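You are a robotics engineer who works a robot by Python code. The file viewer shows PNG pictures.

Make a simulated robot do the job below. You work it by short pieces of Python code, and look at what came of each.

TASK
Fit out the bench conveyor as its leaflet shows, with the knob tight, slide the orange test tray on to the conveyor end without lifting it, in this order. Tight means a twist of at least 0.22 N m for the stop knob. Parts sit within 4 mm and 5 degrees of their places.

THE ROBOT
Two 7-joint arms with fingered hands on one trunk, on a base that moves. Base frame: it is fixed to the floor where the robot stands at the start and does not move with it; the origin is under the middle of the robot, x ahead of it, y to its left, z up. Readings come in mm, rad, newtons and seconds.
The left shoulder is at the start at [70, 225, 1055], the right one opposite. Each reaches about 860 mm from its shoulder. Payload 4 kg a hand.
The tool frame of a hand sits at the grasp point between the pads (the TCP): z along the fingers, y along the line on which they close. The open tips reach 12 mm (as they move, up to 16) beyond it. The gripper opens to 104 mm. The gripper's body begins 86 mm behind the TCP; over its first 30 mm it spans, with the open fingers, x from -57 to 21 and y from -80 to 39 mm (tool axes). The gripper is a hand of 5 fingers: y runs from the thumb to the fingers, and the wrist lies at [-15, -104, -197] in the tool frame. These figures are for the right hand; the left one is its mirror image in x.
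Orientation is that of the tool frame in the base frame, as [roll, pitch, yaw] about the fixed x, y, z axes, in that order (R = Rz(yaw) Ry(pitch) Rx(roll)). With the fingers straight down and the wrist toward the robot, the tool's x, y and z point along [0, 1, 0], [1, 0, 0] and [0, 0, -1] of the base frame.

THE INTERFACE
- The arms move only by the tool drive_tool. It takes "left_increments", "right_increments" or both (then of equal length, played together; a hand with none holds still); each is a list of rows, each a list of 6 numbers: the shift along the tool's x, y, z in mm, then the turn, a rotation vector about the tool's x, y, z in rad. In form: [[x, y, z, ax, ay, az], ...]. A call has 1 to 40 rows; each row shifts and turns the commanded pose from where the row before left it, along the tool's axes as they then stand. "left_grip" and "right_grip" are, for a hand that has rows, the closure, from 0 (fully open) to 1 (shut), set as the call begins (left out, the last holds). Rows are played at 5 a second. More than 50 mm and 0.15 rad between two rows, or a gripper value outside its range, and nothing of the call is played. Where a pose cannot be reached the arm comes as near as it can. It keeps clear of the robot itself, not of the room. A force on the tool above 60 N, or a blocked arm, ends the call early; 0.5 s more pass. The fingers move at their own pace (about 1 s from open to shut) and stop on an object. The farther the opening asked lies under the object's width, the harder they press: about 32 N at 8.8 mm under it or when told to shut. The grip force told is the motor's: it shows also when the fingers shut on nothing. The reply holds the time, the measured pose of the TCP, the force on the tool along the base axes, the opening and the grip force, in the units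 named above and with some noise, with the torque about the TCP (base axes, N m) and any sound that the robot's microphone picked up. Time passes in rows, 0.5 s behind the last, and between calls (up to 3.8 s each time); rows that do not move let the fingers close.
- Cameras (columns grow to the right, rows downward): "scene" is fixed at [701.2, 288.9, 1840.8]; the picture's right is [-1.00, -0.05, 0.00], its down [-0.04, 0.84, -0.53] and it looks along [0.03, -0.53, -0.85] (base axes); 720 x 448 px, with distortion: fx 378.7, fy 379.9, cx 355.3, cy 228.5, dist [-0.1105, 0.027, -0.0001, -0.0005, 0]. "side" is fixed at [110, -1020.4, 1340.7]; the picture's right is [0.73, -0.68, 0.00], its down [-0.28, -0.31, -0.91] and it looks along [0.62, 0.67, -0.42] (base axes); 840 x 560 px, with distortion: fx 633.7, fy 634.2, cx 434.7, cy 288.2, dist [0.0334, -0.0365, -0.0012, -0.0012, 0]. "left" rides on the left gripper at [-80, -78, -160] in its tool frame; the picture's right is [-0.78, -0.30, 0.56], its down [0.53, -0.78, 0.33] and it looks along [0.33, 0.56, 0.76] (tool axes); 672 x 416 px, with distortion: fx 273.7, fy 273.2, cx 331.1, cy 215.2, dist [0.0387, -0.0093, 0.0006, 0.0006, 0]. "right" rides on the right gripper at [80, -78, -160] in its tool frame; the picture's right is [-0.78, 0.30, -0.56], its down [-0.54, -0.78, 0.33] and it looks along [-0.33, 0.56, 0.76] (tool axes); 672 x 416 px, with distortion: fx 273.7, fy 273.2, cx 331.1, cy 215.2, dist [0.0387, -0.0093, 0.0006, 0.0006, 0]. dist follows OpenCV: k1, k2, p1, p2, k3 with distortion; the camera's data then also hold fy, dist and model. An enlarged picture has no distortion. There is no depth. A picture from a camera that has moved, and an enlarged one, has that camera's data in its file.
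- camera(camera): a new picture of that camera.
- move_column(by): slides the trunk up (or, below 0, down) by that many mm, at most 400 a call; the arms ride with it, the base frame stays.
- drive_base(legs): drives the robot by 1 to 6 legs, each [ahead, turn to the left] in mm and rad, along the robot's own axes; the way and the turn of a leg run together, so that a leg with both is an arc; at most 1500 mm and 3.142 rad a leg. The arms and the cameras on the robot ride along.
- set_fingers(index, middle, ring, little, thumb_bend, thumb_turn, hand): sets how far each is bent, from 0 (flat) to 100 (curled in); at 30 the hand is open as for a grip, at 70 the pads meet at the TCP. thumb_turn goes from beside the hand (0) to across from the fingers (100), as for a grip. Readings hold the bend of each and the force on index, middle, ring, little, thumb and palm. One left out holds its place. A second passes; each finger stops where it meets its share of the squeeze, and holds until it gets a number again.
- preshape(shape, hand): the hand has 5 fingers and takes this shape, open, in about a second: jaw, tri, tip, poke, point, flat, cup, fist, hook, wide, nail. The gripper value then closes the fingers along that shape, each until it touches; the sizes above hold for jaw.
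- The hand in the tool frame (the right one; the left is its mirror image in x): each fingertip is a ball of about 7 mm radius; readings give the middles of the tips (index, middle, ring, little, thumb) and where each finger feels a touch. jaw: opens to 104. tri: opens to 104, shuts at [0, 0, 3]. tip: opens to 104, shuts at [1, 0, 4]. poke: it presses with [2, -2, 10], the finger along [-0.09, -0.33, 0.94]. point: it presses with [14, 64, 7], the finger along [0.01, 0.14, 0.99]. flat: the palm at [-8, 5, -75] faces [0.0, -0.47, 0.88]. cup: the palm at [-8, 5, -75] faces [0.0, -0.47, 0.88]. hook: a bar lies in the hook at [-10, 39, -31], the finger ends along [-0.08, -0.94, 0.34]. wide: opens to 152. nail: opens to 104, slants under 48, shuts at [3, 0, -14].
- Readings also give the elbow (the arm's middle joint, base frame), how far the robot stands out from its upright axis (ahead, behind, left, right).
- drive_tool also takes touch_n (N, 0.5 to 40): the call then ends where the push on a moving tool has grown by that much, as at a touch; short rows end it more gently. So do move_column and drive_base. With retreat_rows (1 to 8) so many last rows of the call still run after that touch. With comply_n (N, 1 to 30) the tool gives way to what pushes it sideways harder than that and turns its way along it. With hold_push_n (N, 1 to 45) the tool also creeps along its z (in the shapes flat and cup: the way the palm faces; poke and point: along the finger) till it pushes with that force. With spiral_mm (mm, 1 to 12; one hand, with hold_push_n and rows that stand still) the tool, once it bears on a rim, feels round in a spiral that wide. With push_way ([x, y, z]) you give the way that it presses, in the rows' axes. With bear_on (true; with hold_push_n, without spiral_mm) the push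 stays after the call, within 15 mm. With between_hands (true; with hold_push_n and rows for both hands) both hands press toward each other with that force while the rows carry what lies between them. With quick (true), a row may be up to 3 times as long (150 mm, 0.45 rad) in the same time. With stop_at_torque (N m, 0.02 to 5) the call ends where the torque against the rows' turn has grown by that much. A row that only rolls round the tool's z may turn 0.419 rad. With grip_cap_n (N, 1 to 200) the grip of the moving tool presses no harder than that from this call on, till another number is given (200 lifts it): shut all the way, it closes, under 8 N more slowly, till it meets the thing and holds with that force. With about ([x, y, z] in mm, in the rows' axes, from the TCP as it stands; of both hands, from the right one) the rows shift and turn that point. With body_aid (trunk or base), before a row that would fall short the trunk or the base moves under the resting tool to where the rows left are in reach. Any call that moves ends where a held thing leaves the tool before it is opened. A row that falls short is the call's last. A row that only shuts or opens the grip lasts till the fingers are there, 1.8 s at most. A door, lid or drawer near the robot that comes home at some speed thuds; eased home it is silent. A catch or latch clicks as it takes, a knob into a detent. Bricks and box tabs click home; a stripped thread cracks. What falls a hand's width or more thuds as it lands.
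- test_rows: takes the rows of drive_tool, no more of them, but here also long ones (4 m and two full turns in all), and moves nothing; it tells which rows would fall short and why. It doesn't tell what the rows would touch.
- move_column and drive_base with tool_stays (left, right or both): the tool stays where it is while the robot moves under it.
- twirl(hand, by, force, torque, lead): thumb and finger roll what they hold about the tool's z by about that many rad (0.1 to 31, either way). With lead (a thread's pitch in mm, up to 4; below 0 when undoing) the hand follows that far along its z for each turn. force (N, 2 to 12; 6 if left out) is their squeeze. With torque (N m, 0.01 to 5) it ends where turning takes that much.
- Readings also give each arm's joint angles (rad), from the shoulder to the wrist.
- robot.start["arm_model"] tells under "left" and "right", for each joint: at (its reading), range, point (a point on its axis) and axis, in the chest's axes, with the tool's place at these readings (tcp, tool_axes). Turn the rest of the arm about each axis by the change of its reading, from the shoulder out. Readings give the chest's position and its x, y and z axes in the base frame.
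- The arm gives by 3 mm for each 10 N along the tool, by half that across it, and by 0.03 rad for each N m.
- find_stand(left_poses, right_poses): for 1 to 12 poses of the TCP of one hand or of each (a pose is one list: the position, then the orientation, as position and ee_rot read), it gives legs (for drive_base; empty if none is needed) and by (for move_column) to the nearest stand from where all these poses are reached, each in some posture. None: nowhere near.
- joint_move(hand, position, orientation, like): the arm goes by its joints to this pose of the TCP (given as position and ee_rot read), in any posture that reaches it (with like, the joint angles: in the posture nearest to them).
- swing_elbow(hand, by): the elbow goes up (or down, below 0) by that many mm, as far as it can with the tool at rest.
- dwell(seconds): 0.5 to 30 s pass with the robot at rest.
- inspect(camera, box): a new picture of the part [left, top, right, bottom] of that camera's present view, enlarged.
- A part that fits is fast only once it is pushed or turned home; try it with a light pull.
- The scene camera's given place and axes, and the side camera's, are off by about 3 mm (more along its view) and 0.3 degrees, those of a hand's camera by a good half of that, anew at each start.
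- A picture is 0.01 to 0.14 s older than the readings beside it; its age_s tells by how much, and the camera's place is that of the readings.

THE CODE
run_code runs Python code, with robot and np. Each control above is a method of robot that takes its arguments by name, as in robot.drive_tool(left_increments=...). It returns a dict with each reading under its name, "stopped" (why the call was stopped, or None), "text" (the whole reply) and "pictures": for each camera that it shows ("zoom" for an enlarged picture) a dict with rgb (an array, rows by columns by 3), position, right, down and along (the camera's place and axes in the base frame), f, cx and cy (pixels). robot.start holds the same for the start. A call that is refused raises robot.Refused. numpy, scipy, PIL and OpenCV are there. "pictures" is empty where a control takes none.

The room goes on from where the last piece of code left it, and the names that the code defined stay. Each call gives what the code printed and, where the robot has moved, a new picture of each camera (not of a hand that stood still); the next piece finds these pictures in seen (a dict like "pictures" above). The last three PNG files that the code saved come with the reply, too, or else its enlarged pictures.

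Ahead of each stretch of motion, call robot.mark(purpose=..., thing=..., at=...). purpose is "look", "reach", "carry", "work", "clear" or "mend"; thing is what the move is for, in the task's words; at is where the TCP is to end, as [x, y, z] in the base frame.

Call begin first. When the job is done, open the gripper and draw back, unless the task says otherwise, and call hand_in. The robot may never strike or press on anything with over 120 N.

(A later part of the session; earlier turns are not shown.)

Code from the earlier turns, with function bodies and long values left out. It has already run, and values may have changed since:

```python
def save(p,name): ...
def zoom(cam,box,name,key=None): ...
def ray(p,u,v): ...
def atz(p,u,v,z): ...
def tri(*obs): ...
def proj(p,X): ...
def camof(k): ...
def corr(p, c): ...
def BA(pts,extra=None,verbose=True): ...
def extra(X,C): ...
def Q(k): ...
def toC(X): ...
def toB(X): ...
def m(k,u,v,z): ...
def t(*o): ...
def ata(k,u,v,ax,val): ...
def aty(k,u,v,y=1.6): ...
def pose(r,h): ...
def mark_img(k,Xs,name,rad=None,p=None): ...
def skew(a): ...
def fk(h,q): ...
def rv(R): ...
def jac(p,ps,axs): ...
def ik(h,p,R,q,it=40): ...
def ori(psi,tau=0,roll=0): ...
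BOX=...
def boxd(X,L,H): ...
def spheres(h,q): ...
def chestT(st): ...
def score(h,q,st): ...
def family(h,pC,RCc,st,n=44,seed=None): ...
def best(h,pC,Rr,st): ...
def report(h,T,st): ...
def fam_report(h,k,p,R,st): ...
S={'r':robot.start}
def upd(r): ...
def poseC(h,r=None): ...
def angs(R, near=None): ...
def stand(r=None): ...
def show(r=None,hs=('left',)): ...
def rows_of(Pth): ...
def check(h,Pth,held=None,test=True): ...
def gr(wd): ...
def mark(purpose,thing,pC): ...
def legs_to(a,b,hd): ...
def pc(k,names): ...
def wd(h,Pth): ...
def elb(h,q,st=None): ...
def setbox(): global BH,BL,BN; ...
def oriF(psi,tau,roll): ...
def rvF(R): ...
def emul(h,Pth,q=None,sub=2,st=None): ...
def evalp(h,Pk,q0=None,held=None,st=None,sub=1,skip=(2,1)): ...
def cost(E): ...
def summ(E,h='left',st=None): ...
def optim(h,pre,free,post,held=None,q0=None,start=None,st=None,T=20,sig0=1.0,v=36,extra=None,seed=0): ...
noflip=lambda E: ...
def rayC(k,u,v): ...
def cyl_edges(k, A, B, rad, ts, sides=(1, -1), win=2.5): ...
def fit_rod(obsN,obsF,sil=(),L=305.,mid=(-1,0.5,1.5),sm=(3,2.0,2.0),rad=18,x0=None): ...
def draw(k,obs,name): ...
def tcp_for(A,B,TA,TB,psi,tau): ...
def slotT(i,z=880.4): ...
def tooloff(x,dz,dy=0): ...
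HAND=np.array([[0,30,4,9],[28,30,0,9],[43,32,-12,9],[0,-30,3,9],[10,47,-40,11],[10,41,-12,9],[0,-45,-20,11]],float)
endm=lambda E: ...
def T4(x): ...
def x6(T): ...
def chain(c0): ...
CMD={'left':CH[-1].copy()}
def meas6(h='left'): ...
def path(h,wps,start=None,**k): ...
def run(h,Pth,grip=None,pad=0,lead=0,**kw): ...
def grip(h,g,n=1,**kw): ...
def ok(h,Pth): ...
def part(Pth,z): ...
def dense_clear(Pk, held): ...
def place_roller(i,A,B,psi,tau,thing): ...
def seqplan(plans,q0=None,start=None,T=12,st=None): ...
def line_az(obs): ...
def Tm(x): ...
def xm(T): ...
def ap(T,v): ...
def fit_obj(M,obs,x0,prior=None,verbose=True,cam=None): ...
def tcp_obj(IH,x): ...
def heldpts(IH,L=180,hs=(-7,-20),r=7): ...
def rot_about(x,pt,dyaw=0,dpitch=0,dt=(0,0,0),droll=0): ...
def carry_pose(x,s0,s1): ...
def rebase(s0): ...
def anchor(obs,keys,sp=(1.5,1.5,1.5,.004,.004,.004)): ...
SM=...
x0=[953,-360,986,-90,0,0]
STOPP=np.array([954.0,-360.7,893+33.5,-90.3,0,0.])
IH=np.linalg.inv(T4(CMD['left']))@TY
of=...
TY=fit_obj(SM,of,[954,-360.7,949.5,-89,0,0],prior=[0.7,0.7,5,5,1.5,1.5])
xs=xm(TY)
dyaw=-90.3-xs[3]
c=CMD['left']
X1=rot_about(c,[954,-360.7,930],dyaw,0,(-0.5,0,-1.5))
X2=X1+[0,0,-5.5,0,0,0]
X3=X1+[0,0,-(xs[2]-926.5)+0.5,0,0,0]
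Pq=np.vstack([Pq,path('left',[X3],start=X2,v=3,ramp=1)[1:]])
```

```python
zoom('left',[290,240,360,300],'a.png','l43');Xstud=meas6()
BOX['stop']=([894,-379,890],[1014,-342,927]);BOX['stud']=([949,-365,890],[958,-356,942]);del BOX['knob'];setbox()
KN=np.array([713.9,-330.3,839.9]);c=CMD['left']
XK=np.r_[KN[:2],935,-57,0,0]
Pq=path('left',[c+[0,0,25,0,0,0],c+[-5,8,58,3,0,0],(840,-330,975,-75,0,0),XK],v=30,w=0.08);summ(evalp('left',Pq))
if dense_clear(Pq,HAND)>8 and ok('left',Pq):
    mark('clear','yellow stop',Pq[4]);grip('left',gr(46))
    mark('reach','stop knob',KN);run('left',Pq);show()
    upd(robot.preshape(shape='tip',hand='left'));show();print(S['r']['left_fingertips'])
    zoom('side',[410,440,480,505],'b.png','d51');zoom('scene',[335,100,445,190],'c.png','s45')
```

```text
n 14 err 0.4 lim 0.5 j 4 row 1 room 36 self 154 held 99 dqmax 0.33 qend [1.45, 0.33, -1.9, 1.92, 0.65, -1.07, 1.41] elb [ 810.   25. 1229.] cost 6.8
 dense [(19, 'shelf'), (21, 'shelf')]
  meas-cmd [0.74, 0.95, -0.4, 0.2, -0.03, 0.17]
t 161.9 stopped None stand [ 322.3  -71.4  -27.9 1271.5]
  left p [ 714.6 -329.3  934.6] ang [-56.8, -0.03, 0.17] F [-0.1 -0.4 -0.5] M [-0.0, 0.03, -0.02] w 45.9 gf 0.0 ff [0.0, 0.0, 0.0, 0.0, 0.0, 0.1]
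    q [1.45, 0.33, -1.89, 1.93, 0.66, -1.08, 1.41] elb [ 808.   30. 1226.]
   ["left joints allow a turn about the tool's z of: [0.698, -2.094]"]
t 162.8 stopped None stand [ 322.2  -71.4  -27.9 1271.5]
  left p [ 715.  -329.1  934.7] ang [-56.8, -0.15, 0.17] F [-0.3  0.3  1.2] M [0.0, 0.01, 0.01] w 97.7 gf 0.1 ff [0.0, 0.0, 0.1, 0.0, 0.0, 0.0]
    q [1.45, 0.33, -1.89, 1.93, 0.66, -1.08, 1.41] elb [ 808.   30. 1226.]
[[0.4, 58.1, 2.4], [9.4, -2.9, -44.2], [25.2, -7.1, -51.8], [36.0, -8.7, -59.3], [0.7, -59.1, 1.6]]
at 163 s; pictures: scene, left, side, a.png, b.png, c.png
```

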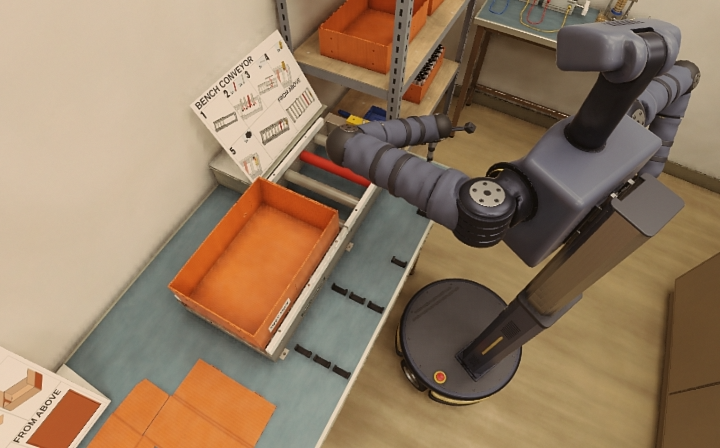

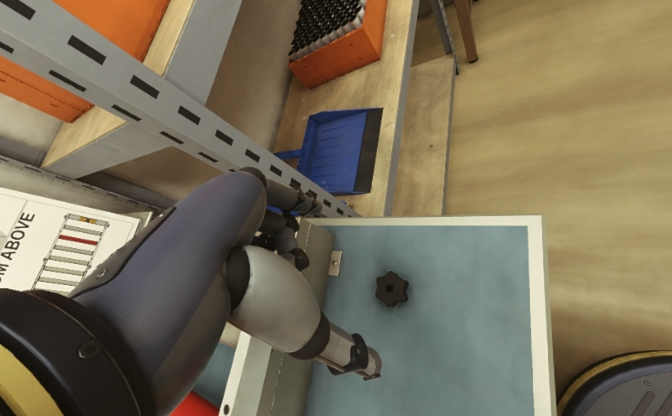

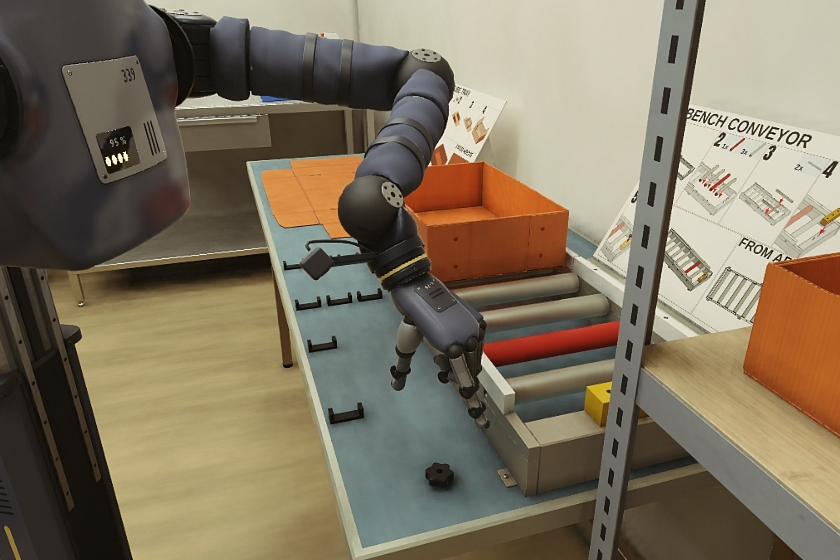

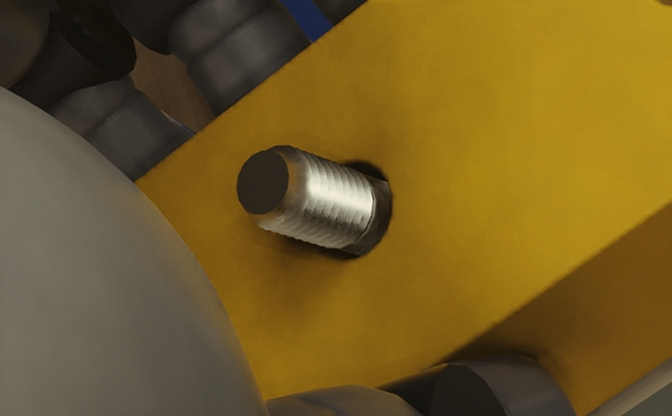

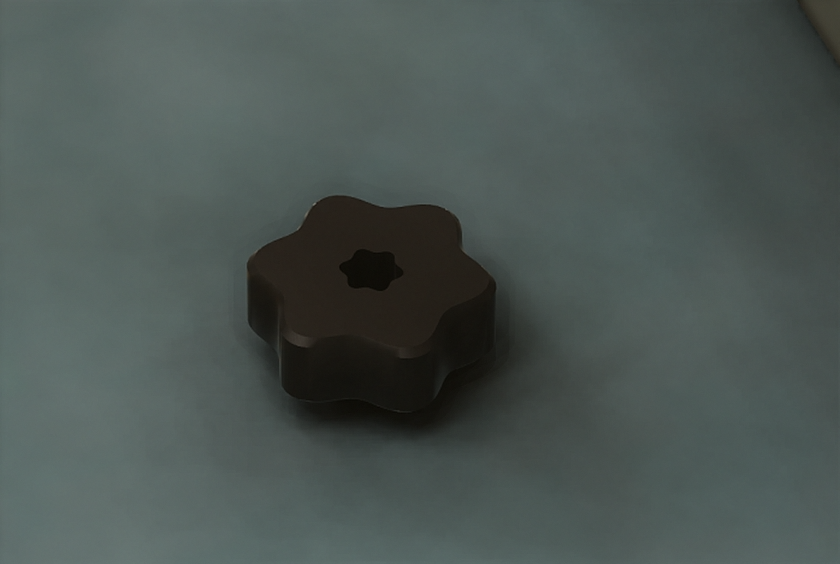

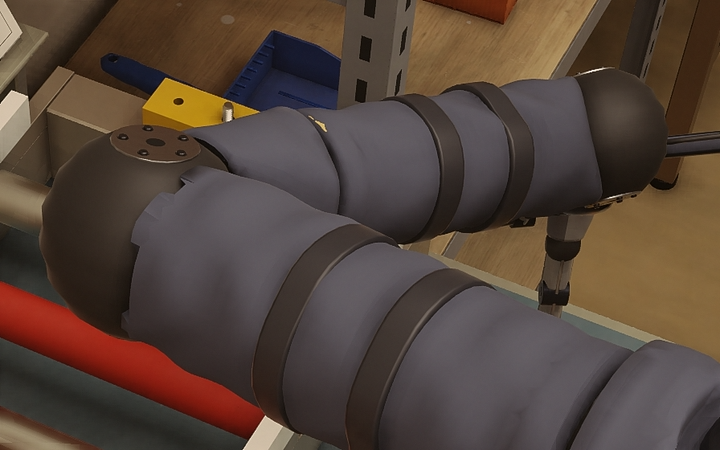

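```python
kc=m('d51',371,270,839.9);print(kc)
L=[m('d51',*uv,839.4) for uv in [(248,264),(325,196),(447,209),(496,285),(411,357),(294,345)]]
an=np.degrees([np.arctan2(l[1]-kc[1],l[0]-kc[0]) for l in L]);print(an,[round(np.linalg.norm((l-kc)[:2]),1) for l in L],np.degrees(np.angle(np.exp(6j*np.radians(an)).mean()))/6)
print('valley r',[round(np.linalg.norm((m('d51',*uv,839.4)-kc)[:2]),1) for uv in [(297,231),(390,207),(463,250),(446,318),(357,338),(283,305)]],'thick',ata('d51',405,357,1,-346.5),ata('d51',405,411,1,-346.5))
GK=np.r_[kc[:2],838.5,-57,0,0]
Pq=path('left',[GK+[0,0,22,0,0,0]],v=20,ramp=2)
mark('reach','stop knob',GK);run('left',Pq,grip=gr(42));show();print(S['r']['left_fingertips'])
p,R=poseC('left');tips=toB(p+np.array(S['r']['left_fingertips'])@R.T)
zoom('side',[390,410,490,505],'a.png','d52');mark_img('d52',tips,'a.png',7);zoom('left',[290,200,430,350],'b.png','l44');mark_img('l44',np.vstack([tips,toB(kc)]),'b.png',7)
```

```text
[ 713.7 -330.7  839.9]
[ 155.2   93.2   32.4  -26.8  -91.  -144.6] [np.float64(16.7), np.float64(16.8), np.float64(16.6), np.float64(16.9), np.float64(17.2), np.float64(17.4)] -26.911571390107667
valley r [np.float64(13.1), np.float64(13.6), np.float64(13.3), np.float64(13.3), np.float64(12.9), np.float64(13.4)] thick [ 713.1 -346.5  838.4] [ 713.1 -346.5  829.2]
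  meas-cmd [-0.27, 2.2, 0.2, 0.2, -0.15, 0.17]
t 165.3 stopped None stand [ 322.5  -72.   -27.9 1271.9]
  left p [ 713.5 -328.5  860.7] ang [-56.8, -0.15, 0.17] F [-0.3 -0.3  0.4] M [0.0, -0.03, 0.04] w 40.9 gf 0.1 ff [0.0, 0.1, 0.0, 0.1, 0.0, 0.0]
    q [1.3, 0.3, -1.96, 1.8, 0.5, -1.0, 1.44] elb [ 799.   22. 1178.]
   ["left joints allow a turn about the tool's z of: [0.873, -2.269]"]
[[-0.3, 26.9, 3.4], [8.6, -3.7, -48.0], [24.8, -7.0, -56.3], [36.8, -8.5, -61.5], [-0.6, -30.1, 3.2]]
at 165 s; pictures: scene, left, side, a.png, b.png
```

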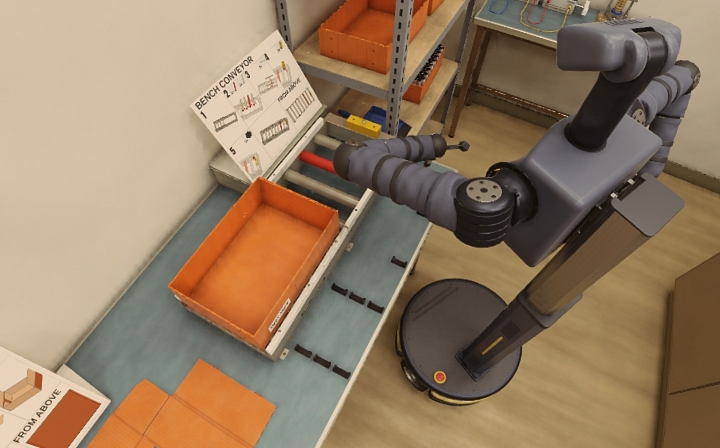

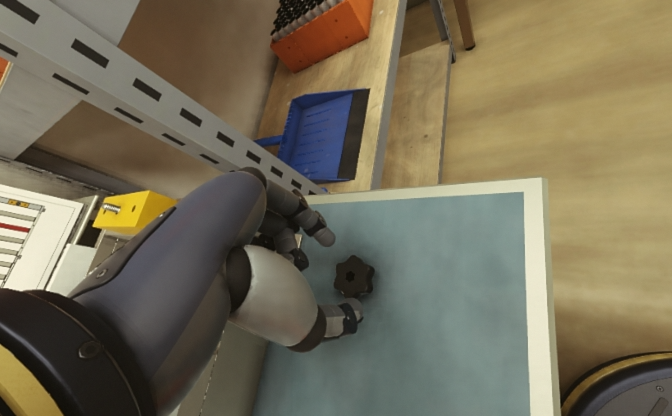

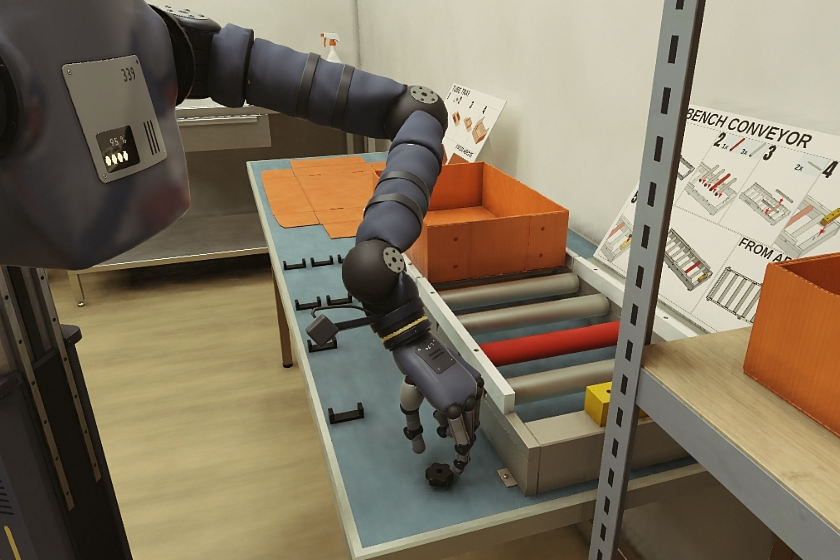

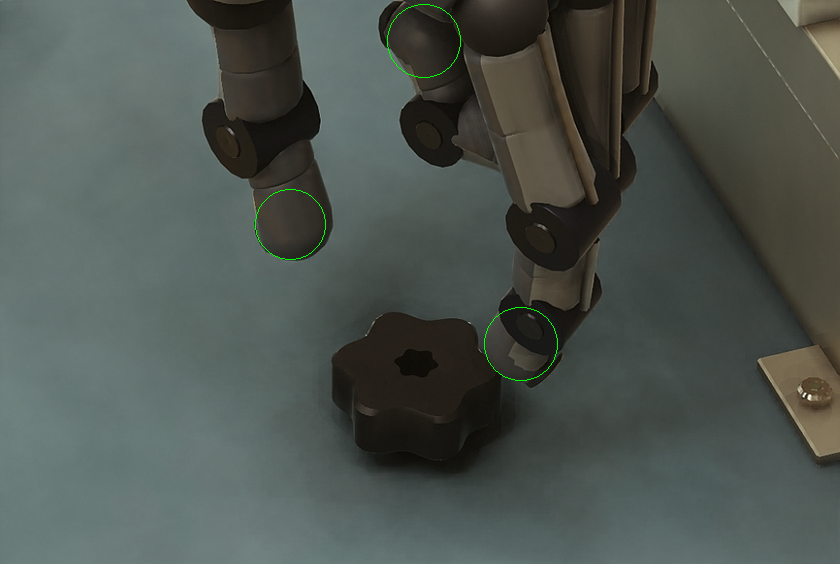

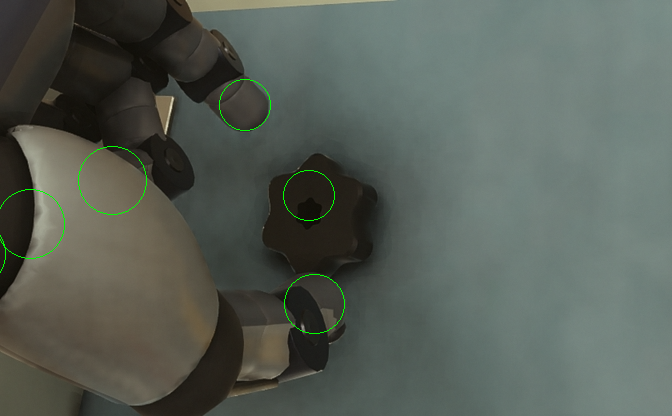

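```python
kh,e=t(('l44',309,212),('d52',416,363));print(kh,e)
print('tips',t(('l44',243,106),('d52',520,343)),t(('l44',316,303),('d52',293,224)),toC(tips[[0,4]]))
p,R=poseC('left');mid=p+R@np.array([0,-1.2,3.3]);want=kh-[0,0,4.8];dlt=want-mid;print(dlt)
Pd=path('left',[CMD['left']+np.r_[dlt[:2],dlt[2]*0.35,0,0,0],CMD['left']+np.r_[dlt,0,0,0]],v=5,ramp=1)
if np.linalg.norm(dlt[:2])<6:
    r=run('left',Pd,touch_n=4);show()
    zoom('side',[390,410,490,505],'a.png','d53');zoom('left',[270,210,400,330],'b.png','l45')
```

```text
[ 715.  -326.6  836.3] [0.0, 0.0]
tips (array([ 728. , -350.9,  857.5]), [0.3, 0.3]) (array([ 696.6, -303.8,  857.6]), [0.4, 0.4]) [[ 728.  -351.1  857.2]
 [ 696.5 -303.6  857.6]]
[  2.2   0.9 -25.9]
  meas-cmd [-1.08, -1.31, 1.25, 0.2, -0.15, 0.11]
t 167.1 stopped None stand [ 321.8  -71.8  -27.9 1274.7]
  left p [ 714.9 -331.1  835.8] ang [-56.8, -0.15, 0.11] F [-0.3  0.9  0.3] M [-0.01, 0.0, 0.0] w 40.7 gf 0.0 ff [0.1, 0.0, 0.0, 0.0, 0.0, 0.1]
    q [1.25, 0.29, -1.98, 1.73, 0.44, -0.96, 1.46] elb [ 792.   21. 1169.]
   ["left joints allow a turn about the tool's z of: [0.873, -2.443]"]
at 167 s; pictures: scene, left, side, a.png, b.png
```

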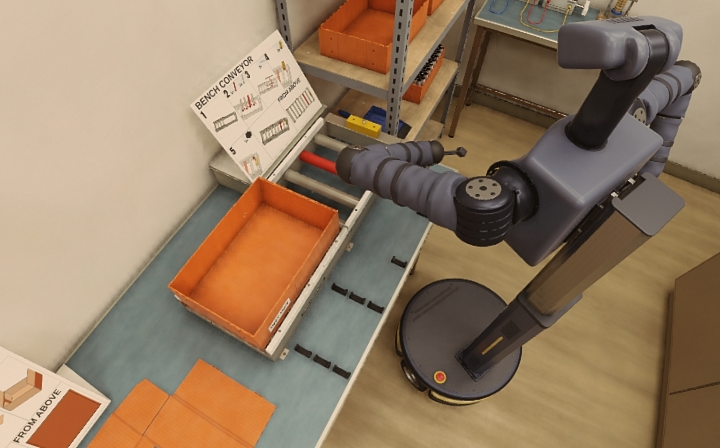

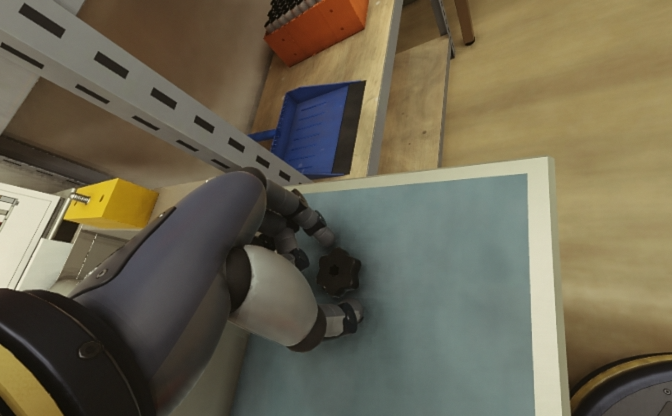

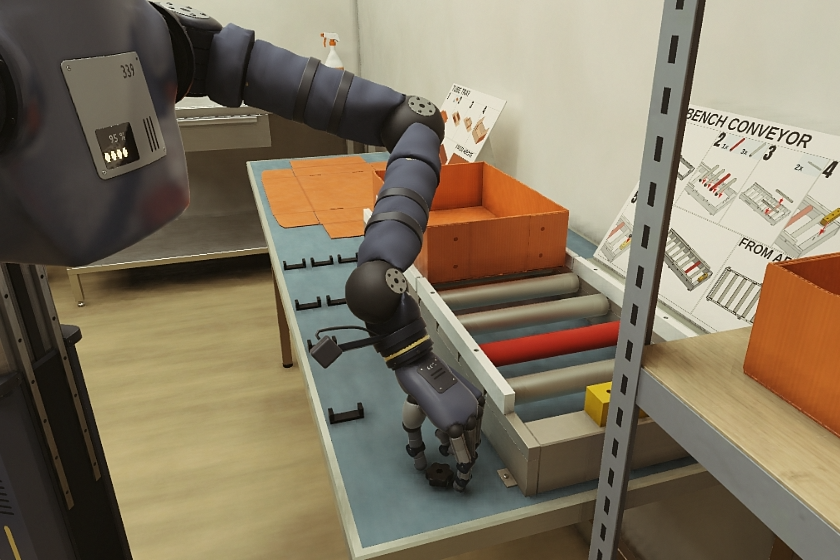

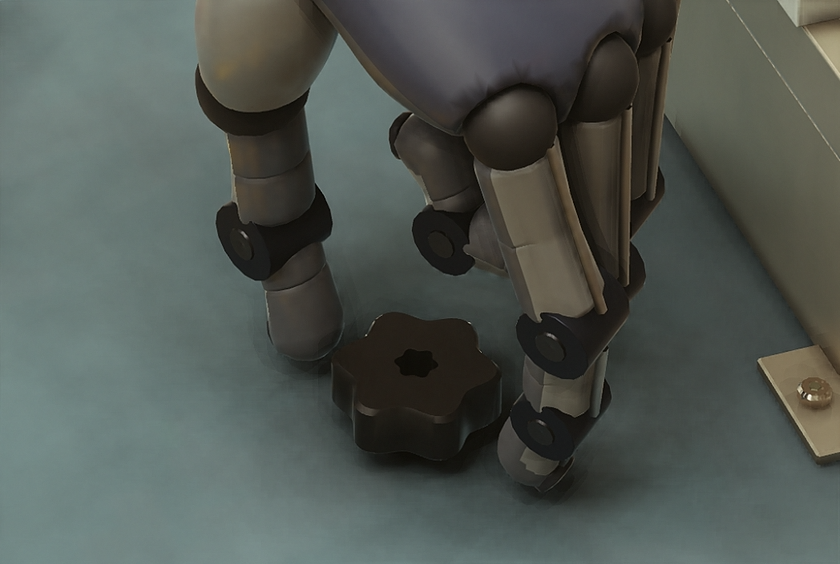

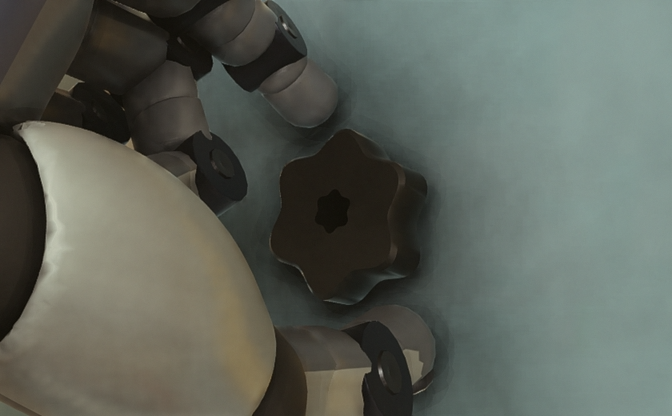

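```python
kh,e=t(('l45',332.5,211),('d53',416,363));p,R=poseC('left');print(kh,e,'in tool',R.T@(kh-p),S['r']['left_fingertips'])
for o in [(('l45',304,94),('d53',533,452)),(('l45',397,345),('d53',304,325))]:
    X,e=t(*o);print(R.T@(X-p),e)
```

```text
[ 715.  -326.6  836.2] [0.1, 0.1] in tool [ 2.6 -3.7 -0.4] [[0.3, 27.8, 3.1], [8.7, -3.7, -47.4], [24.8, -7.0, -56.3], [36.8, -8.5, -61.5], [-0.6, -30.1, 3.2]]
[ 1.9 26.1  4.6] [0.5, 0.5]
[  1.3 -31.7   4. ] [0.3, 0.3]
at 167 s; pictures: none, as the robot has not moved
```

```python
grip('left',1.0,n=4,grip_cap_n=12);show();print(S['r']['left_fingertips'])
zoom('side',[390,410,490,505],'a.png','d54');zoom('left',[270,210,400,330],'b.png','l46')
```

```text
t 168.9 stopped None stand [ 321.7  -71.7  -27.9 1274.7]
  left p [ 715.  -330.9  835.9] ang [-56.8, -0.15, 0.17] F [-0.4 -0.5 -0.7] M [0.01, 0.02, 0.0] w 29.3 gf 11.6 ff [10.5, 0.0, 0.0, 0.1, 10.6, 0.0]
    q [1.25, 0.29, -1.98, 1.73, 0.44, -0.96, 1.46] elb [ 791.   20. 1165.]
   ["left joints allow a turn about the tool's z of: [0.873, -2.443]"]
[[0.0, 21.3, 3.9], [9.3, -4.1, -55.7], [25.3, -6.1, -63.9], [36.1, -6.9, -69.6], [-0.9, -22.4, 3.6]]
at 169 s; pictures: scene, left, side, a.png, b.png
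```

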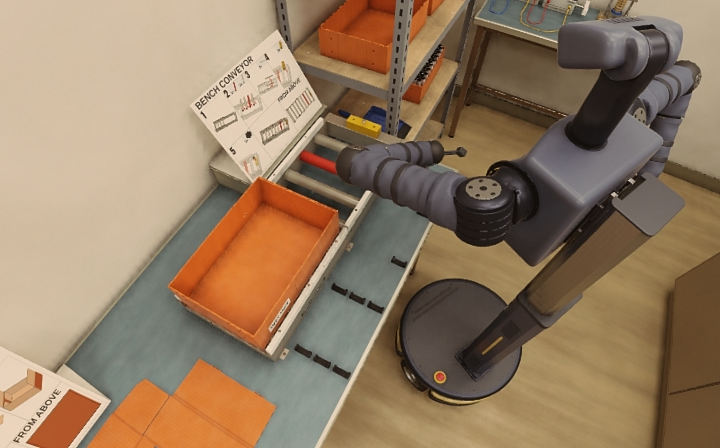

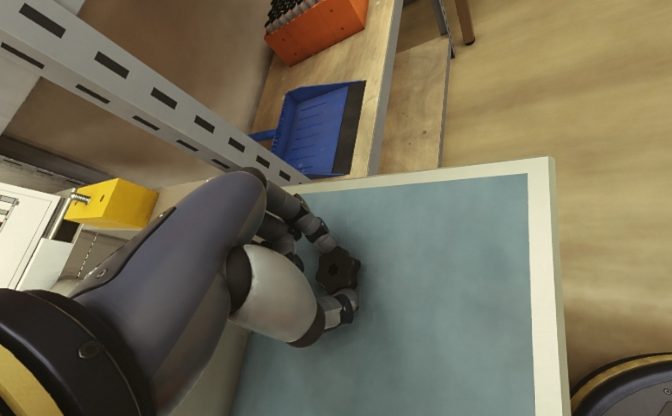

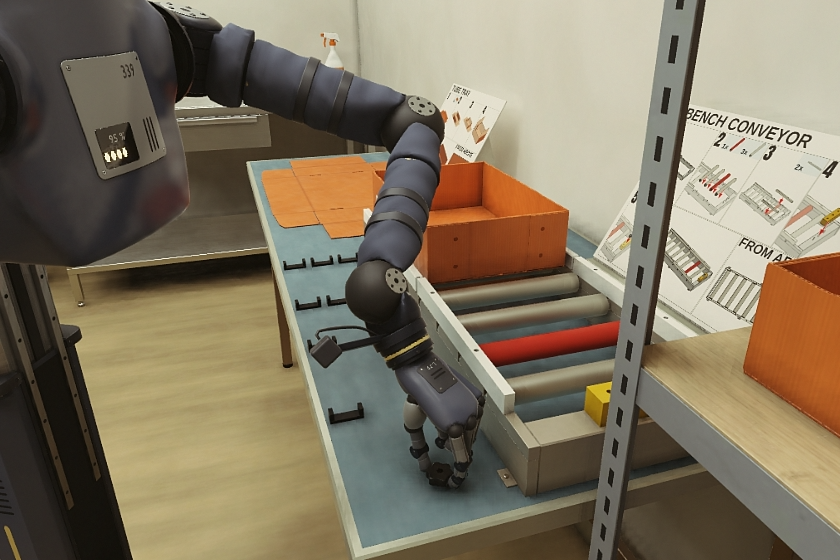

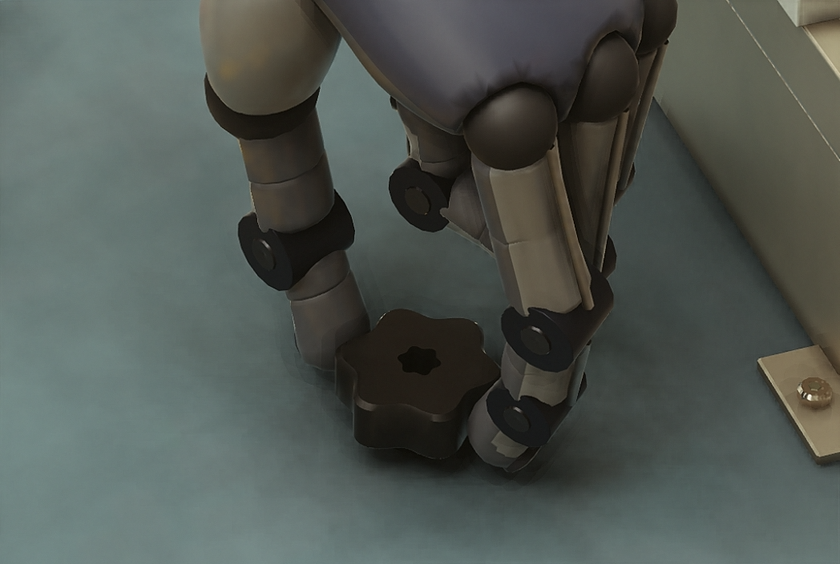

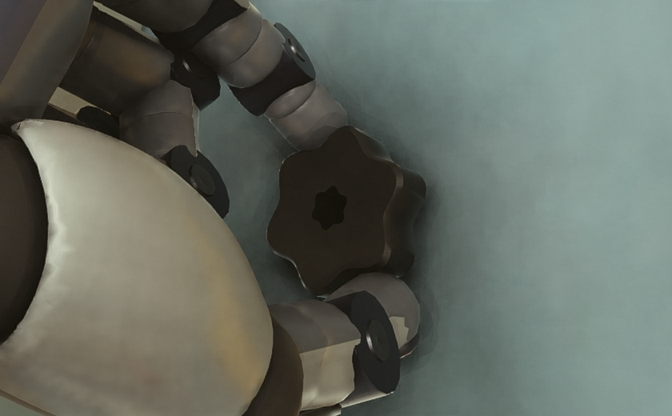

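```python
kh,e=t(('l46',329.5,207.5),('d54',419.5,360));p,R=poseC('left');KT=R.T@(kh-p);print(KT,e)
c=CMD['left'];XH=np.r_[954.5,-359,942+16+10,-72,0,0]
KH=np.array([[1,-2,7,19],[0,30,-12,10],[0,-30,-12,10],[20,25,-40,12]],float)
Pq=path('left',[c+[0,0,50,0,0,0],(760,-330,955,-60,0,0),(880,-345,985,-68,0,0),XH+[-8,2,8,0,0,0],XH],v=28,w=0.08);summ(evalp('left',Pq,held=KH))
if dense_clear(Pq,KH)>10 and ok('left',Pq):
    mark('carry','stop knob',(954.5,-359,943));run('left',Pq,pad=1);show();print(S['r']['left_fingertips'])
    zoom('left',[270,210,400,330],'a.png','l47');zoom('left',[270,190,480,380],'b.png','l48');zoom('scene',[330,100,400,155],'c.png','s46')
```

```text
[ 2.6 -3.  -1.2] [0.1, 0.1]
 n 16 err 0.9 lim 0.59 j 3 row 1 room 27 self 163 held 23 dqmax 0.23 qend [1.49, 0.31, -1.81, 1.02, 1.7, -0.66, -0.09] elb [ 809.   17. 1245.] cost 7.4
 dense [(22, 'railN'), (21, 'railN')]
  meas-cmd [-0.13, 0.63, -0.3, 0.42, 0.15, -0.11]
t 172.5 stopped None stand [ 322.1  -71.4  -27.9 1271.5]
  left p [ 954.4 -358.4  967.7] ang [-71.58, 0.15, -0.11] F [-0.2  0.  -0.2] M [-0.01, -0.04, -0.01] w 29.2 gf 12.0 ff [10.4, 0.1, 0.0, 0.0, 10.4, 0.1]
    q [1.48, 0.32, -1.79, 1.04, 1.66, -0.67, -0.06] elb [ 812.   21. 1241.]
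   ["left joints allow a turn about the tool's z of: [0.698, -1.92]"]
[[-0.2, 20.2, 4.5], [8.4, -3.3, -57.8], [25.6, -4.3, -65.1], [36.5, -5.1, -70.6], [-0.9, -22.4, 3.6]]
at 173 s; pictures: scene, left, side, a.png, b.png, c.png
```

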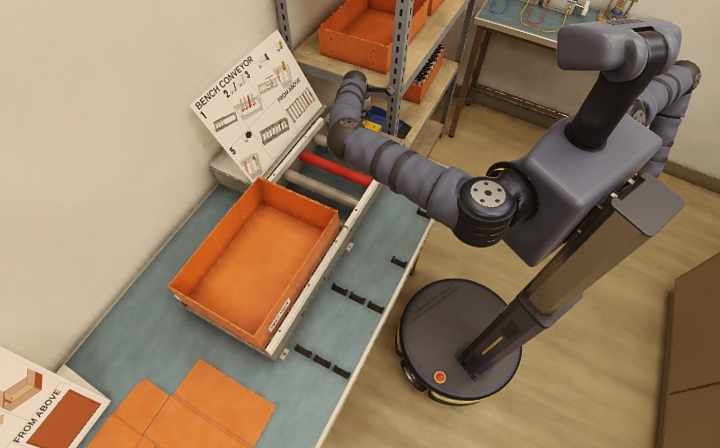

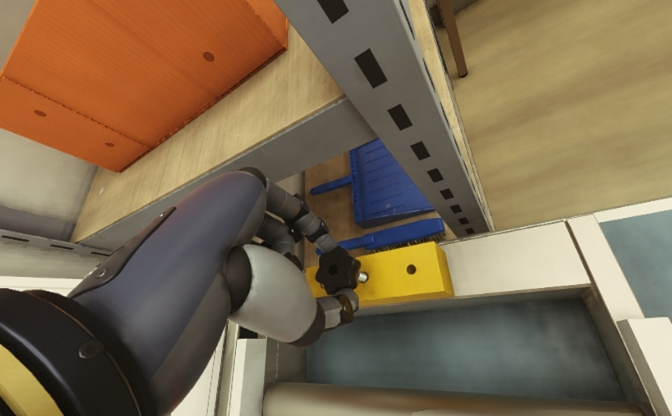

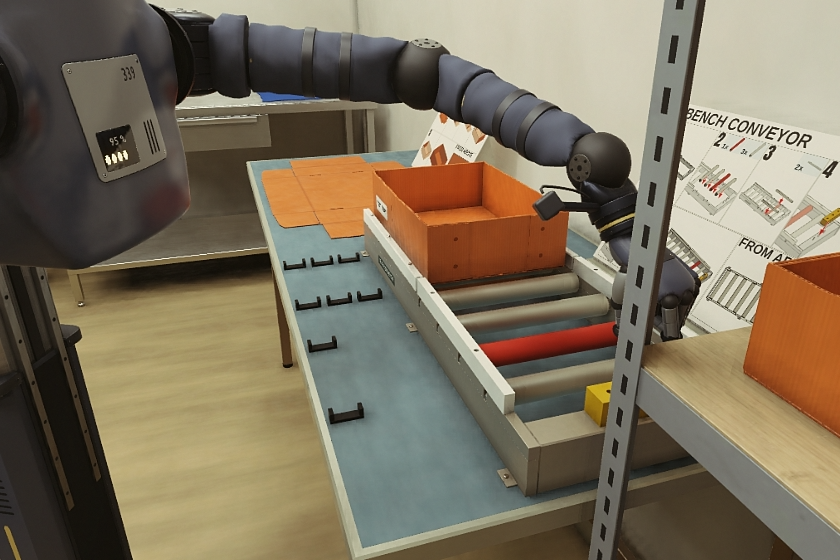

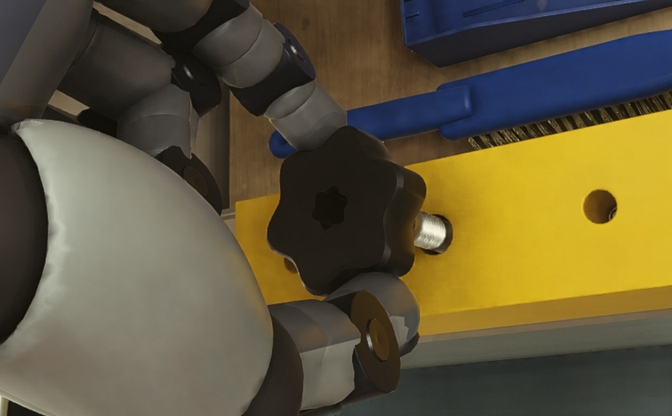

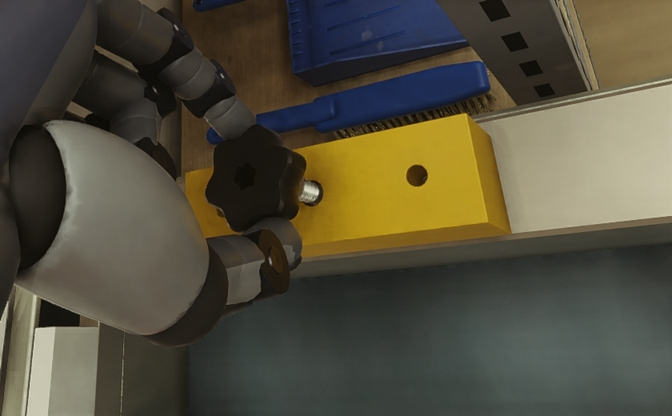

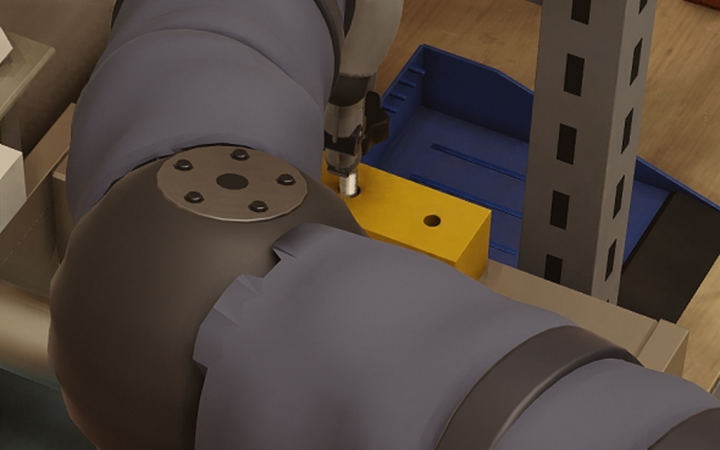

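```python
import inspect as _ins
print(SM)
print(meas6(), CMD['left'])
```

```text
{'y1': (0, 40, 0), 'y2': (0, 0, 0), 'y3': (0, -40, 0), 'eNT': (-18, -60, 0), 'eFT': (18, -60, 0), 'eNB': (-18, -60, -33.5), 'eFB': (18, -60, -33.5), 'sNT': (-18, 60, 0), 'sFT': (18, 60, 0), 'sNB': (-18, 60, -33.5), 'sFB': (18, 60, -33.5), 'y1b': (0, 40, -33.5), 'y2b': (0, 0, -33.5), 'y3b': (0, -40, -33.5)}
[ 954.4 -358.4  967.7  -71.6    0.1   -0.1] [ 954.5 -359.   968.   -72.    -0.     0. ]
at 173 s; pictures: none, as the robot has not moved
```

```python
save(Q('l47'),'a.png');save(Q('l48'),'b.png');save(Q('s46'),'c.png')
for k in ['l47','l48','s46']: print(k,Q(k)['rgb'].shape,Q(k)['f'],toC(Q(k)['position']))
```

```text
l47 (416, 672, 3) 953.5 [ 851.3 -309.3 1127. ]
l48 (416, 672, 3) 605.7 [ 851.3 -309.3 1127. ]
s46 (450, 720, 3) 3024.6 [ 516.1  554.2 1845.9]
at 173 s; pictures: a.png, b.png, c.png
```

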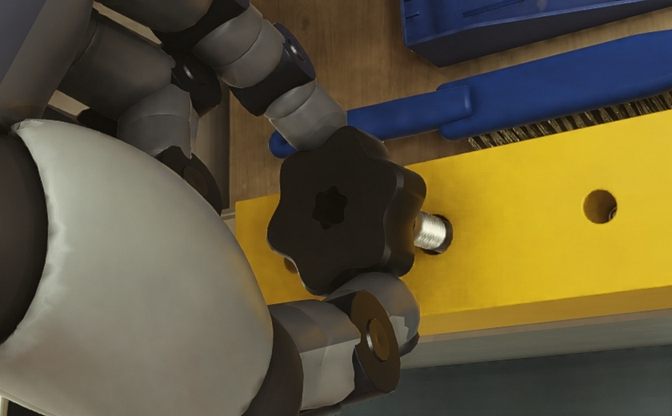

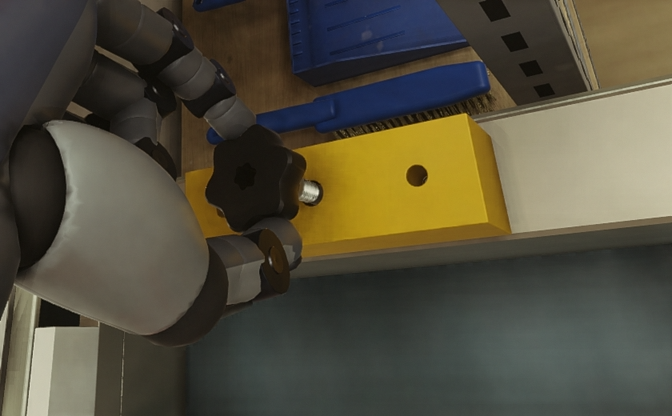

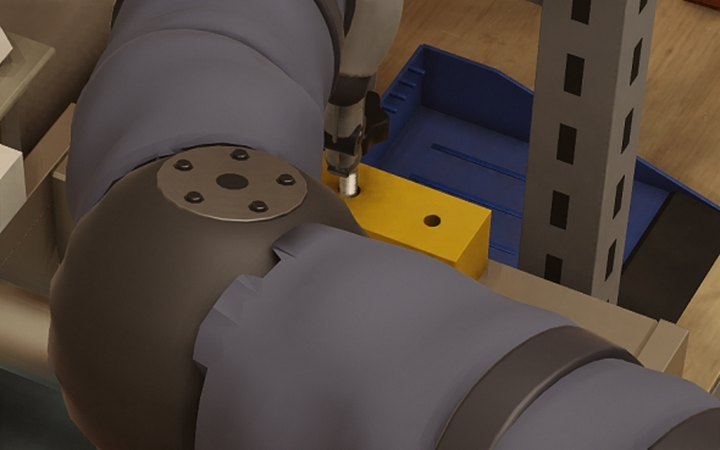

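```python
obs=[('y2','l47',434.5,233),('y3','l47',600,207),('sFT','l47',235,201),('y3','l48',416.5,175),('eFT','l48',468,114),('eNT','l48',489,223),('eNB','l48',511,233),('sFT','l48',186,172)]
Ts=fit_obj(SM,obs,[954,-360,926.5,-90,0,0],prior=[20,20,20,5,0.5,0.5])
for z in [922,923.5,925,926.5]:
    print(z,m('l47',434.5,233,z),m('l47',600,207,z),m('l48',468,114,z),m('l48',489,223,z),m('l47',235,201,z))
p,R=poseC('left'); print('knob top',p+R@np.array(KT))
obs2=[('y3','s46',432,220.5),('y2','s46',349,192),('eFT','s46',490,210),('eNT','s46',454,262),('eFB','s46',487,270)]
Ts2=fit_obj(SM,obs2,[954,-360,926.5,-90,0,0],prior=[20,20,0.3,5,0.5,0.5])
```

```text
pose [953.47, -358.6, 924.0, -90.18, -0.31, 0.26] sd [0.28, 0.21, 0.72, 0.15, 0.48, 0.34] res [1.1, 0.4, 0.6, 0.7, 1.8, 0.7, 1.4, 0.9]
922 [ 954.6 -359.3  922. ] [ 914.1 -358.8  922. ] [ 893.4 -376.6  922. ] [ 893.8 -340.5  922. ] [1015.4 -377.5  922. ]
923.5 [ 953.8 -359.   923.5] [ 913.6 -358.5  923.5] [ 893.1 -376.1  923.5] [ 893.5 -340.3  923.5] [1014.2 -377.   923.5]
925 [ 953.1 -358.6  925. ] [ 913.1 -358.1  925. ] [ 892.8 -375.6  925. ] [ 893.2 -340.   925. ] [1013.  -376.5  925. ]
926.5 [ 952.3 -358.2  926.5] [ 912.7 -357.8  926.5] [ 892.5 -375.1  926.5] [ 892.8 -339.8  926.5] [1011.8 -376.   926.5]
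knob top [ 955.9 -354.7  968.8]
pose [953.64, -361.3, 926.5, -90.32, 0.23, -0.49] sd [0.29, 0.64, 0.3, 0.61, 0.45, 0.46] res [1.1, 0.7, 1.1, 0.6, 1.3]
at 173 s; pictures: none, as the robot has not moved
```

```python
mark('carry','stop knob',[952.1,-362.6,950])
P=path('left',[[952.3,-362.8,962,-72,0,0],[952.2,-363.0,958,-72,0,0]],v=6)
print(len(P))
run('left',P,pad=1); show()
zoom('left',[270,210,400,330],'a.png','l49')
p,R=poseC('left'); kt=p+R@np.array(KT); print('knob top',kt)
q=robot.camera(camera='side')['pictures']['side']
u,v=proj(q,toB([954,-360,945]));print(u,v)
zoom('side',[int(u-45),int(v-30),int(u+45),int(v+30)],'b.png','d55')
q=robot.camera(camera='scene')['pictures']['scene']
u,v=proj(q,toB([954,-360,945]));print(u,v)
zoom('scene',[int(u-40),int(v-25),int(u+40),int(v+25)],'c.png','s47')
```

```text
6
  meas-cmd [1.99, 1.91, 1.0, 0.42, 0.15, 0.0]
t 173.9 stopped None stand [ 322.   -71.2  -27.9 1271.5]
  left p [ 954.2 -361.1  959. ] ang [-71.58, 0.15, 0.0] F [ 0.7 -0.3 -0.2] M [-0.01, -0.0, 0.02] w 29.2 gf 11.8 ff [10.4, 0.0, 0.0, 0.1, 10.4, 0.0]
    q [1.47, 0.3, -1.79, 1.02, 1.66, -0.66, -0.07] elb [ 808.   16. 1237.]
   ["left joints allow a turn about the tool's z of: [0.524, -1.92]"]
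knob top [ 955.7 -357.4  960.2]
644.5461818821342 370.9944921282239
365.9299820960839 118.65094447928423
at 174 s; pictures: scene, left, side, a.png, b.png, c.png
```

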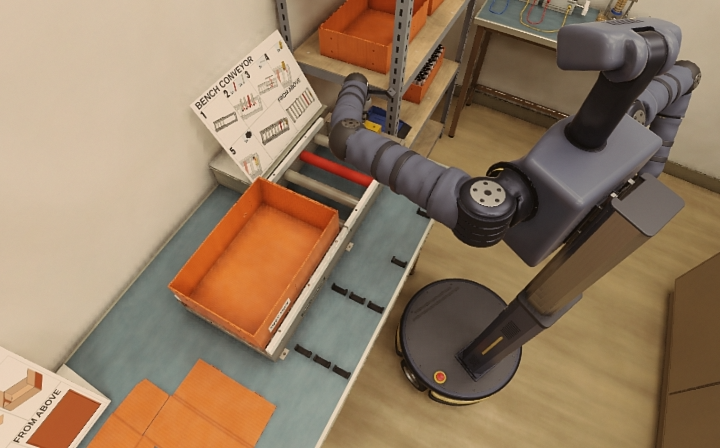

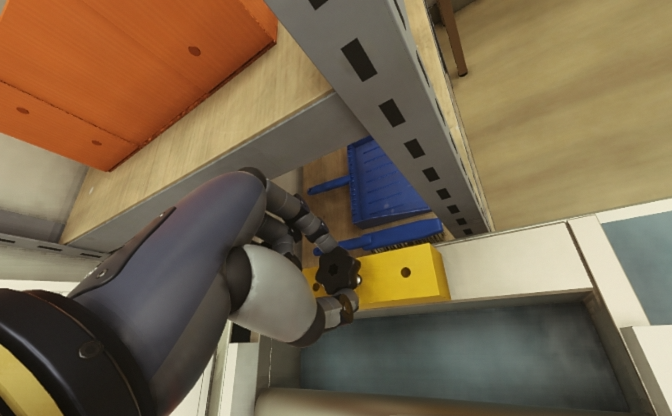

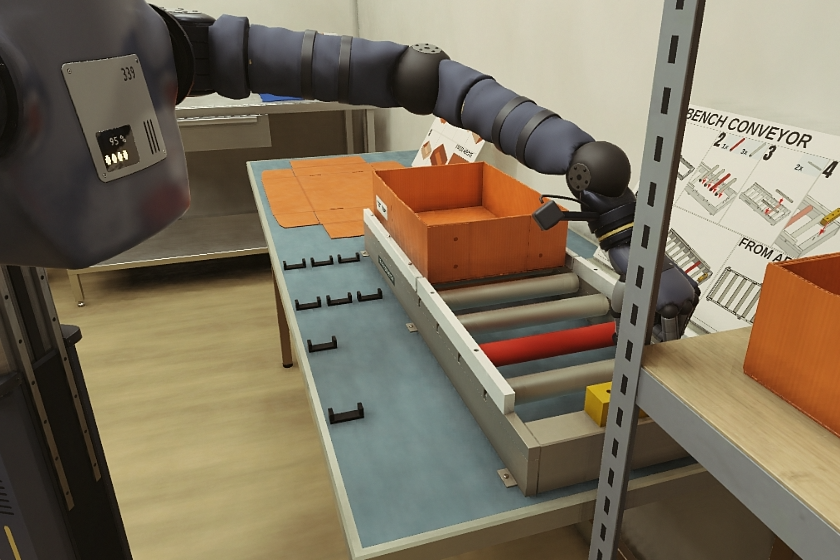

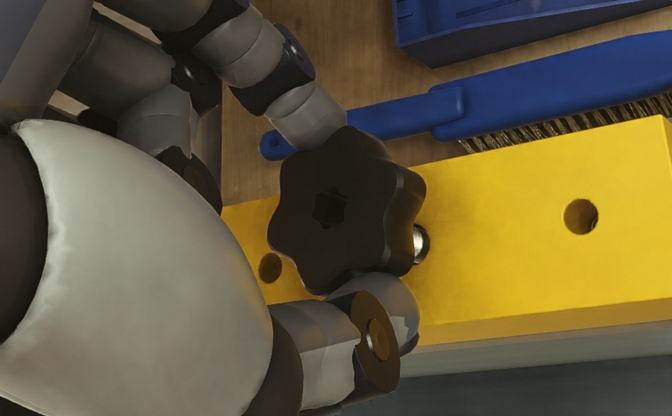

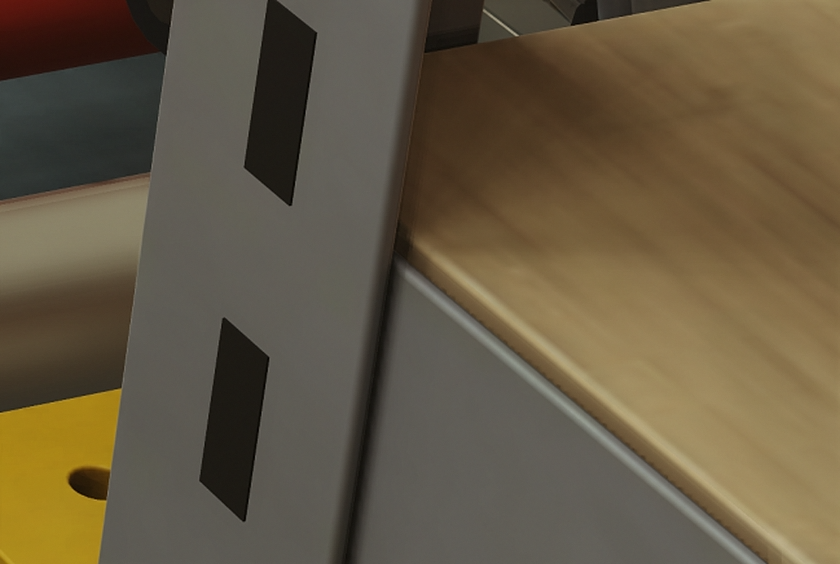

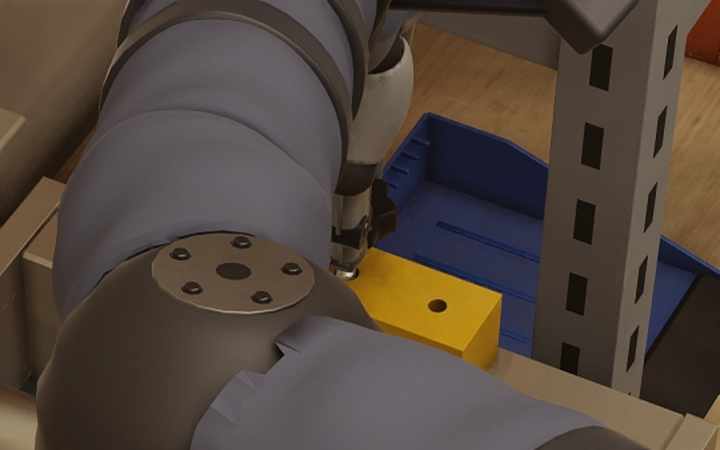

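```python
for z in [923,924,925]:
    a=m('l49',270,268,z);b=m('l49',581,216.5,z);print(z,a,b,(a+b)/2,np.linalg.norm(a-b))
for z in [958,960.2,962]: print(m('l49',329.5,207.5,z))
print(meas6(),CMD['left'])
```

```text
923 [ 994.8 -357.8  923. ] [ 913.8 -357.7  923. ] [ 954.3 -357.7  923. ] 81.07618977073177
924 [ 994.1 -357.6  924. ] [ 913.4 -357.4  924. ] [ 953.8 -357.5  924. ] 80.66156339955734
925 [ 993.3 -357.3  925. ] [ 913.1 -357.2  925. ] [ 953.2 -357.3  925. ] 80.246937028383
[ 953.6 -359.7  958. ]
[ 952.2 -359.1  960.2]
[ 951.  -358.5  962. ]
[ 954.2 -361.1  959.   -71.6    0.1    0. ] [ 952.2 -363.   958.   -72.    -0.     0. ]
at 174 s; pictures: none, as the robot has not moved
```

```python
P=np.array([CMD['left'],[952.5,-361.4,957.3,-72,0,0]]+[[952.5,-361.2,957.3-1.2*i,-72,0,0] for i in range(1,9)],float)
run('left',P,touch_n=2.5); show()
zoom('left',[270,210,400,330],'a.png','l50')
zoom('scene',[325,93,405,143],'c.png','s48')
```

```text
meas-cmd [0.0, 0.0, 0.0, 0.0, 0.0, 0.0]
t 176.2 stopped stopped in row 9 (left hand): the force on the tool changed by as much as was asked; the commanded pose now lies on the row's line, as far along as the tool got stand [ 321.7  -71.1  -27.9 1271.5]
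  left p [ 952.  -360.7  951.5] ang [-71.58, 0.15, 0.0] F [1.1 0.7 0.7] M [-0.02, 0.01, 0.01] w 28.9 gf 12.6 ff [11.0, 0.1, 0.1, 0.1, 10.8, 0.1]
    q [1.45, 0.3, -1.78, 1.02, 1.65, -0.65, -0.07] elb [ 810.   17. 1230.]
   ["left joints allow a turn about the tool's z of: [0.524, -1.92]", "stopped in row 9 (left hand): the force on the tool changed by as much as was asked; the commanded pose now lies on the row's line, as far along as the tool got"]
at 176 s; pictures: scene, left, side, a.png, c.png
```

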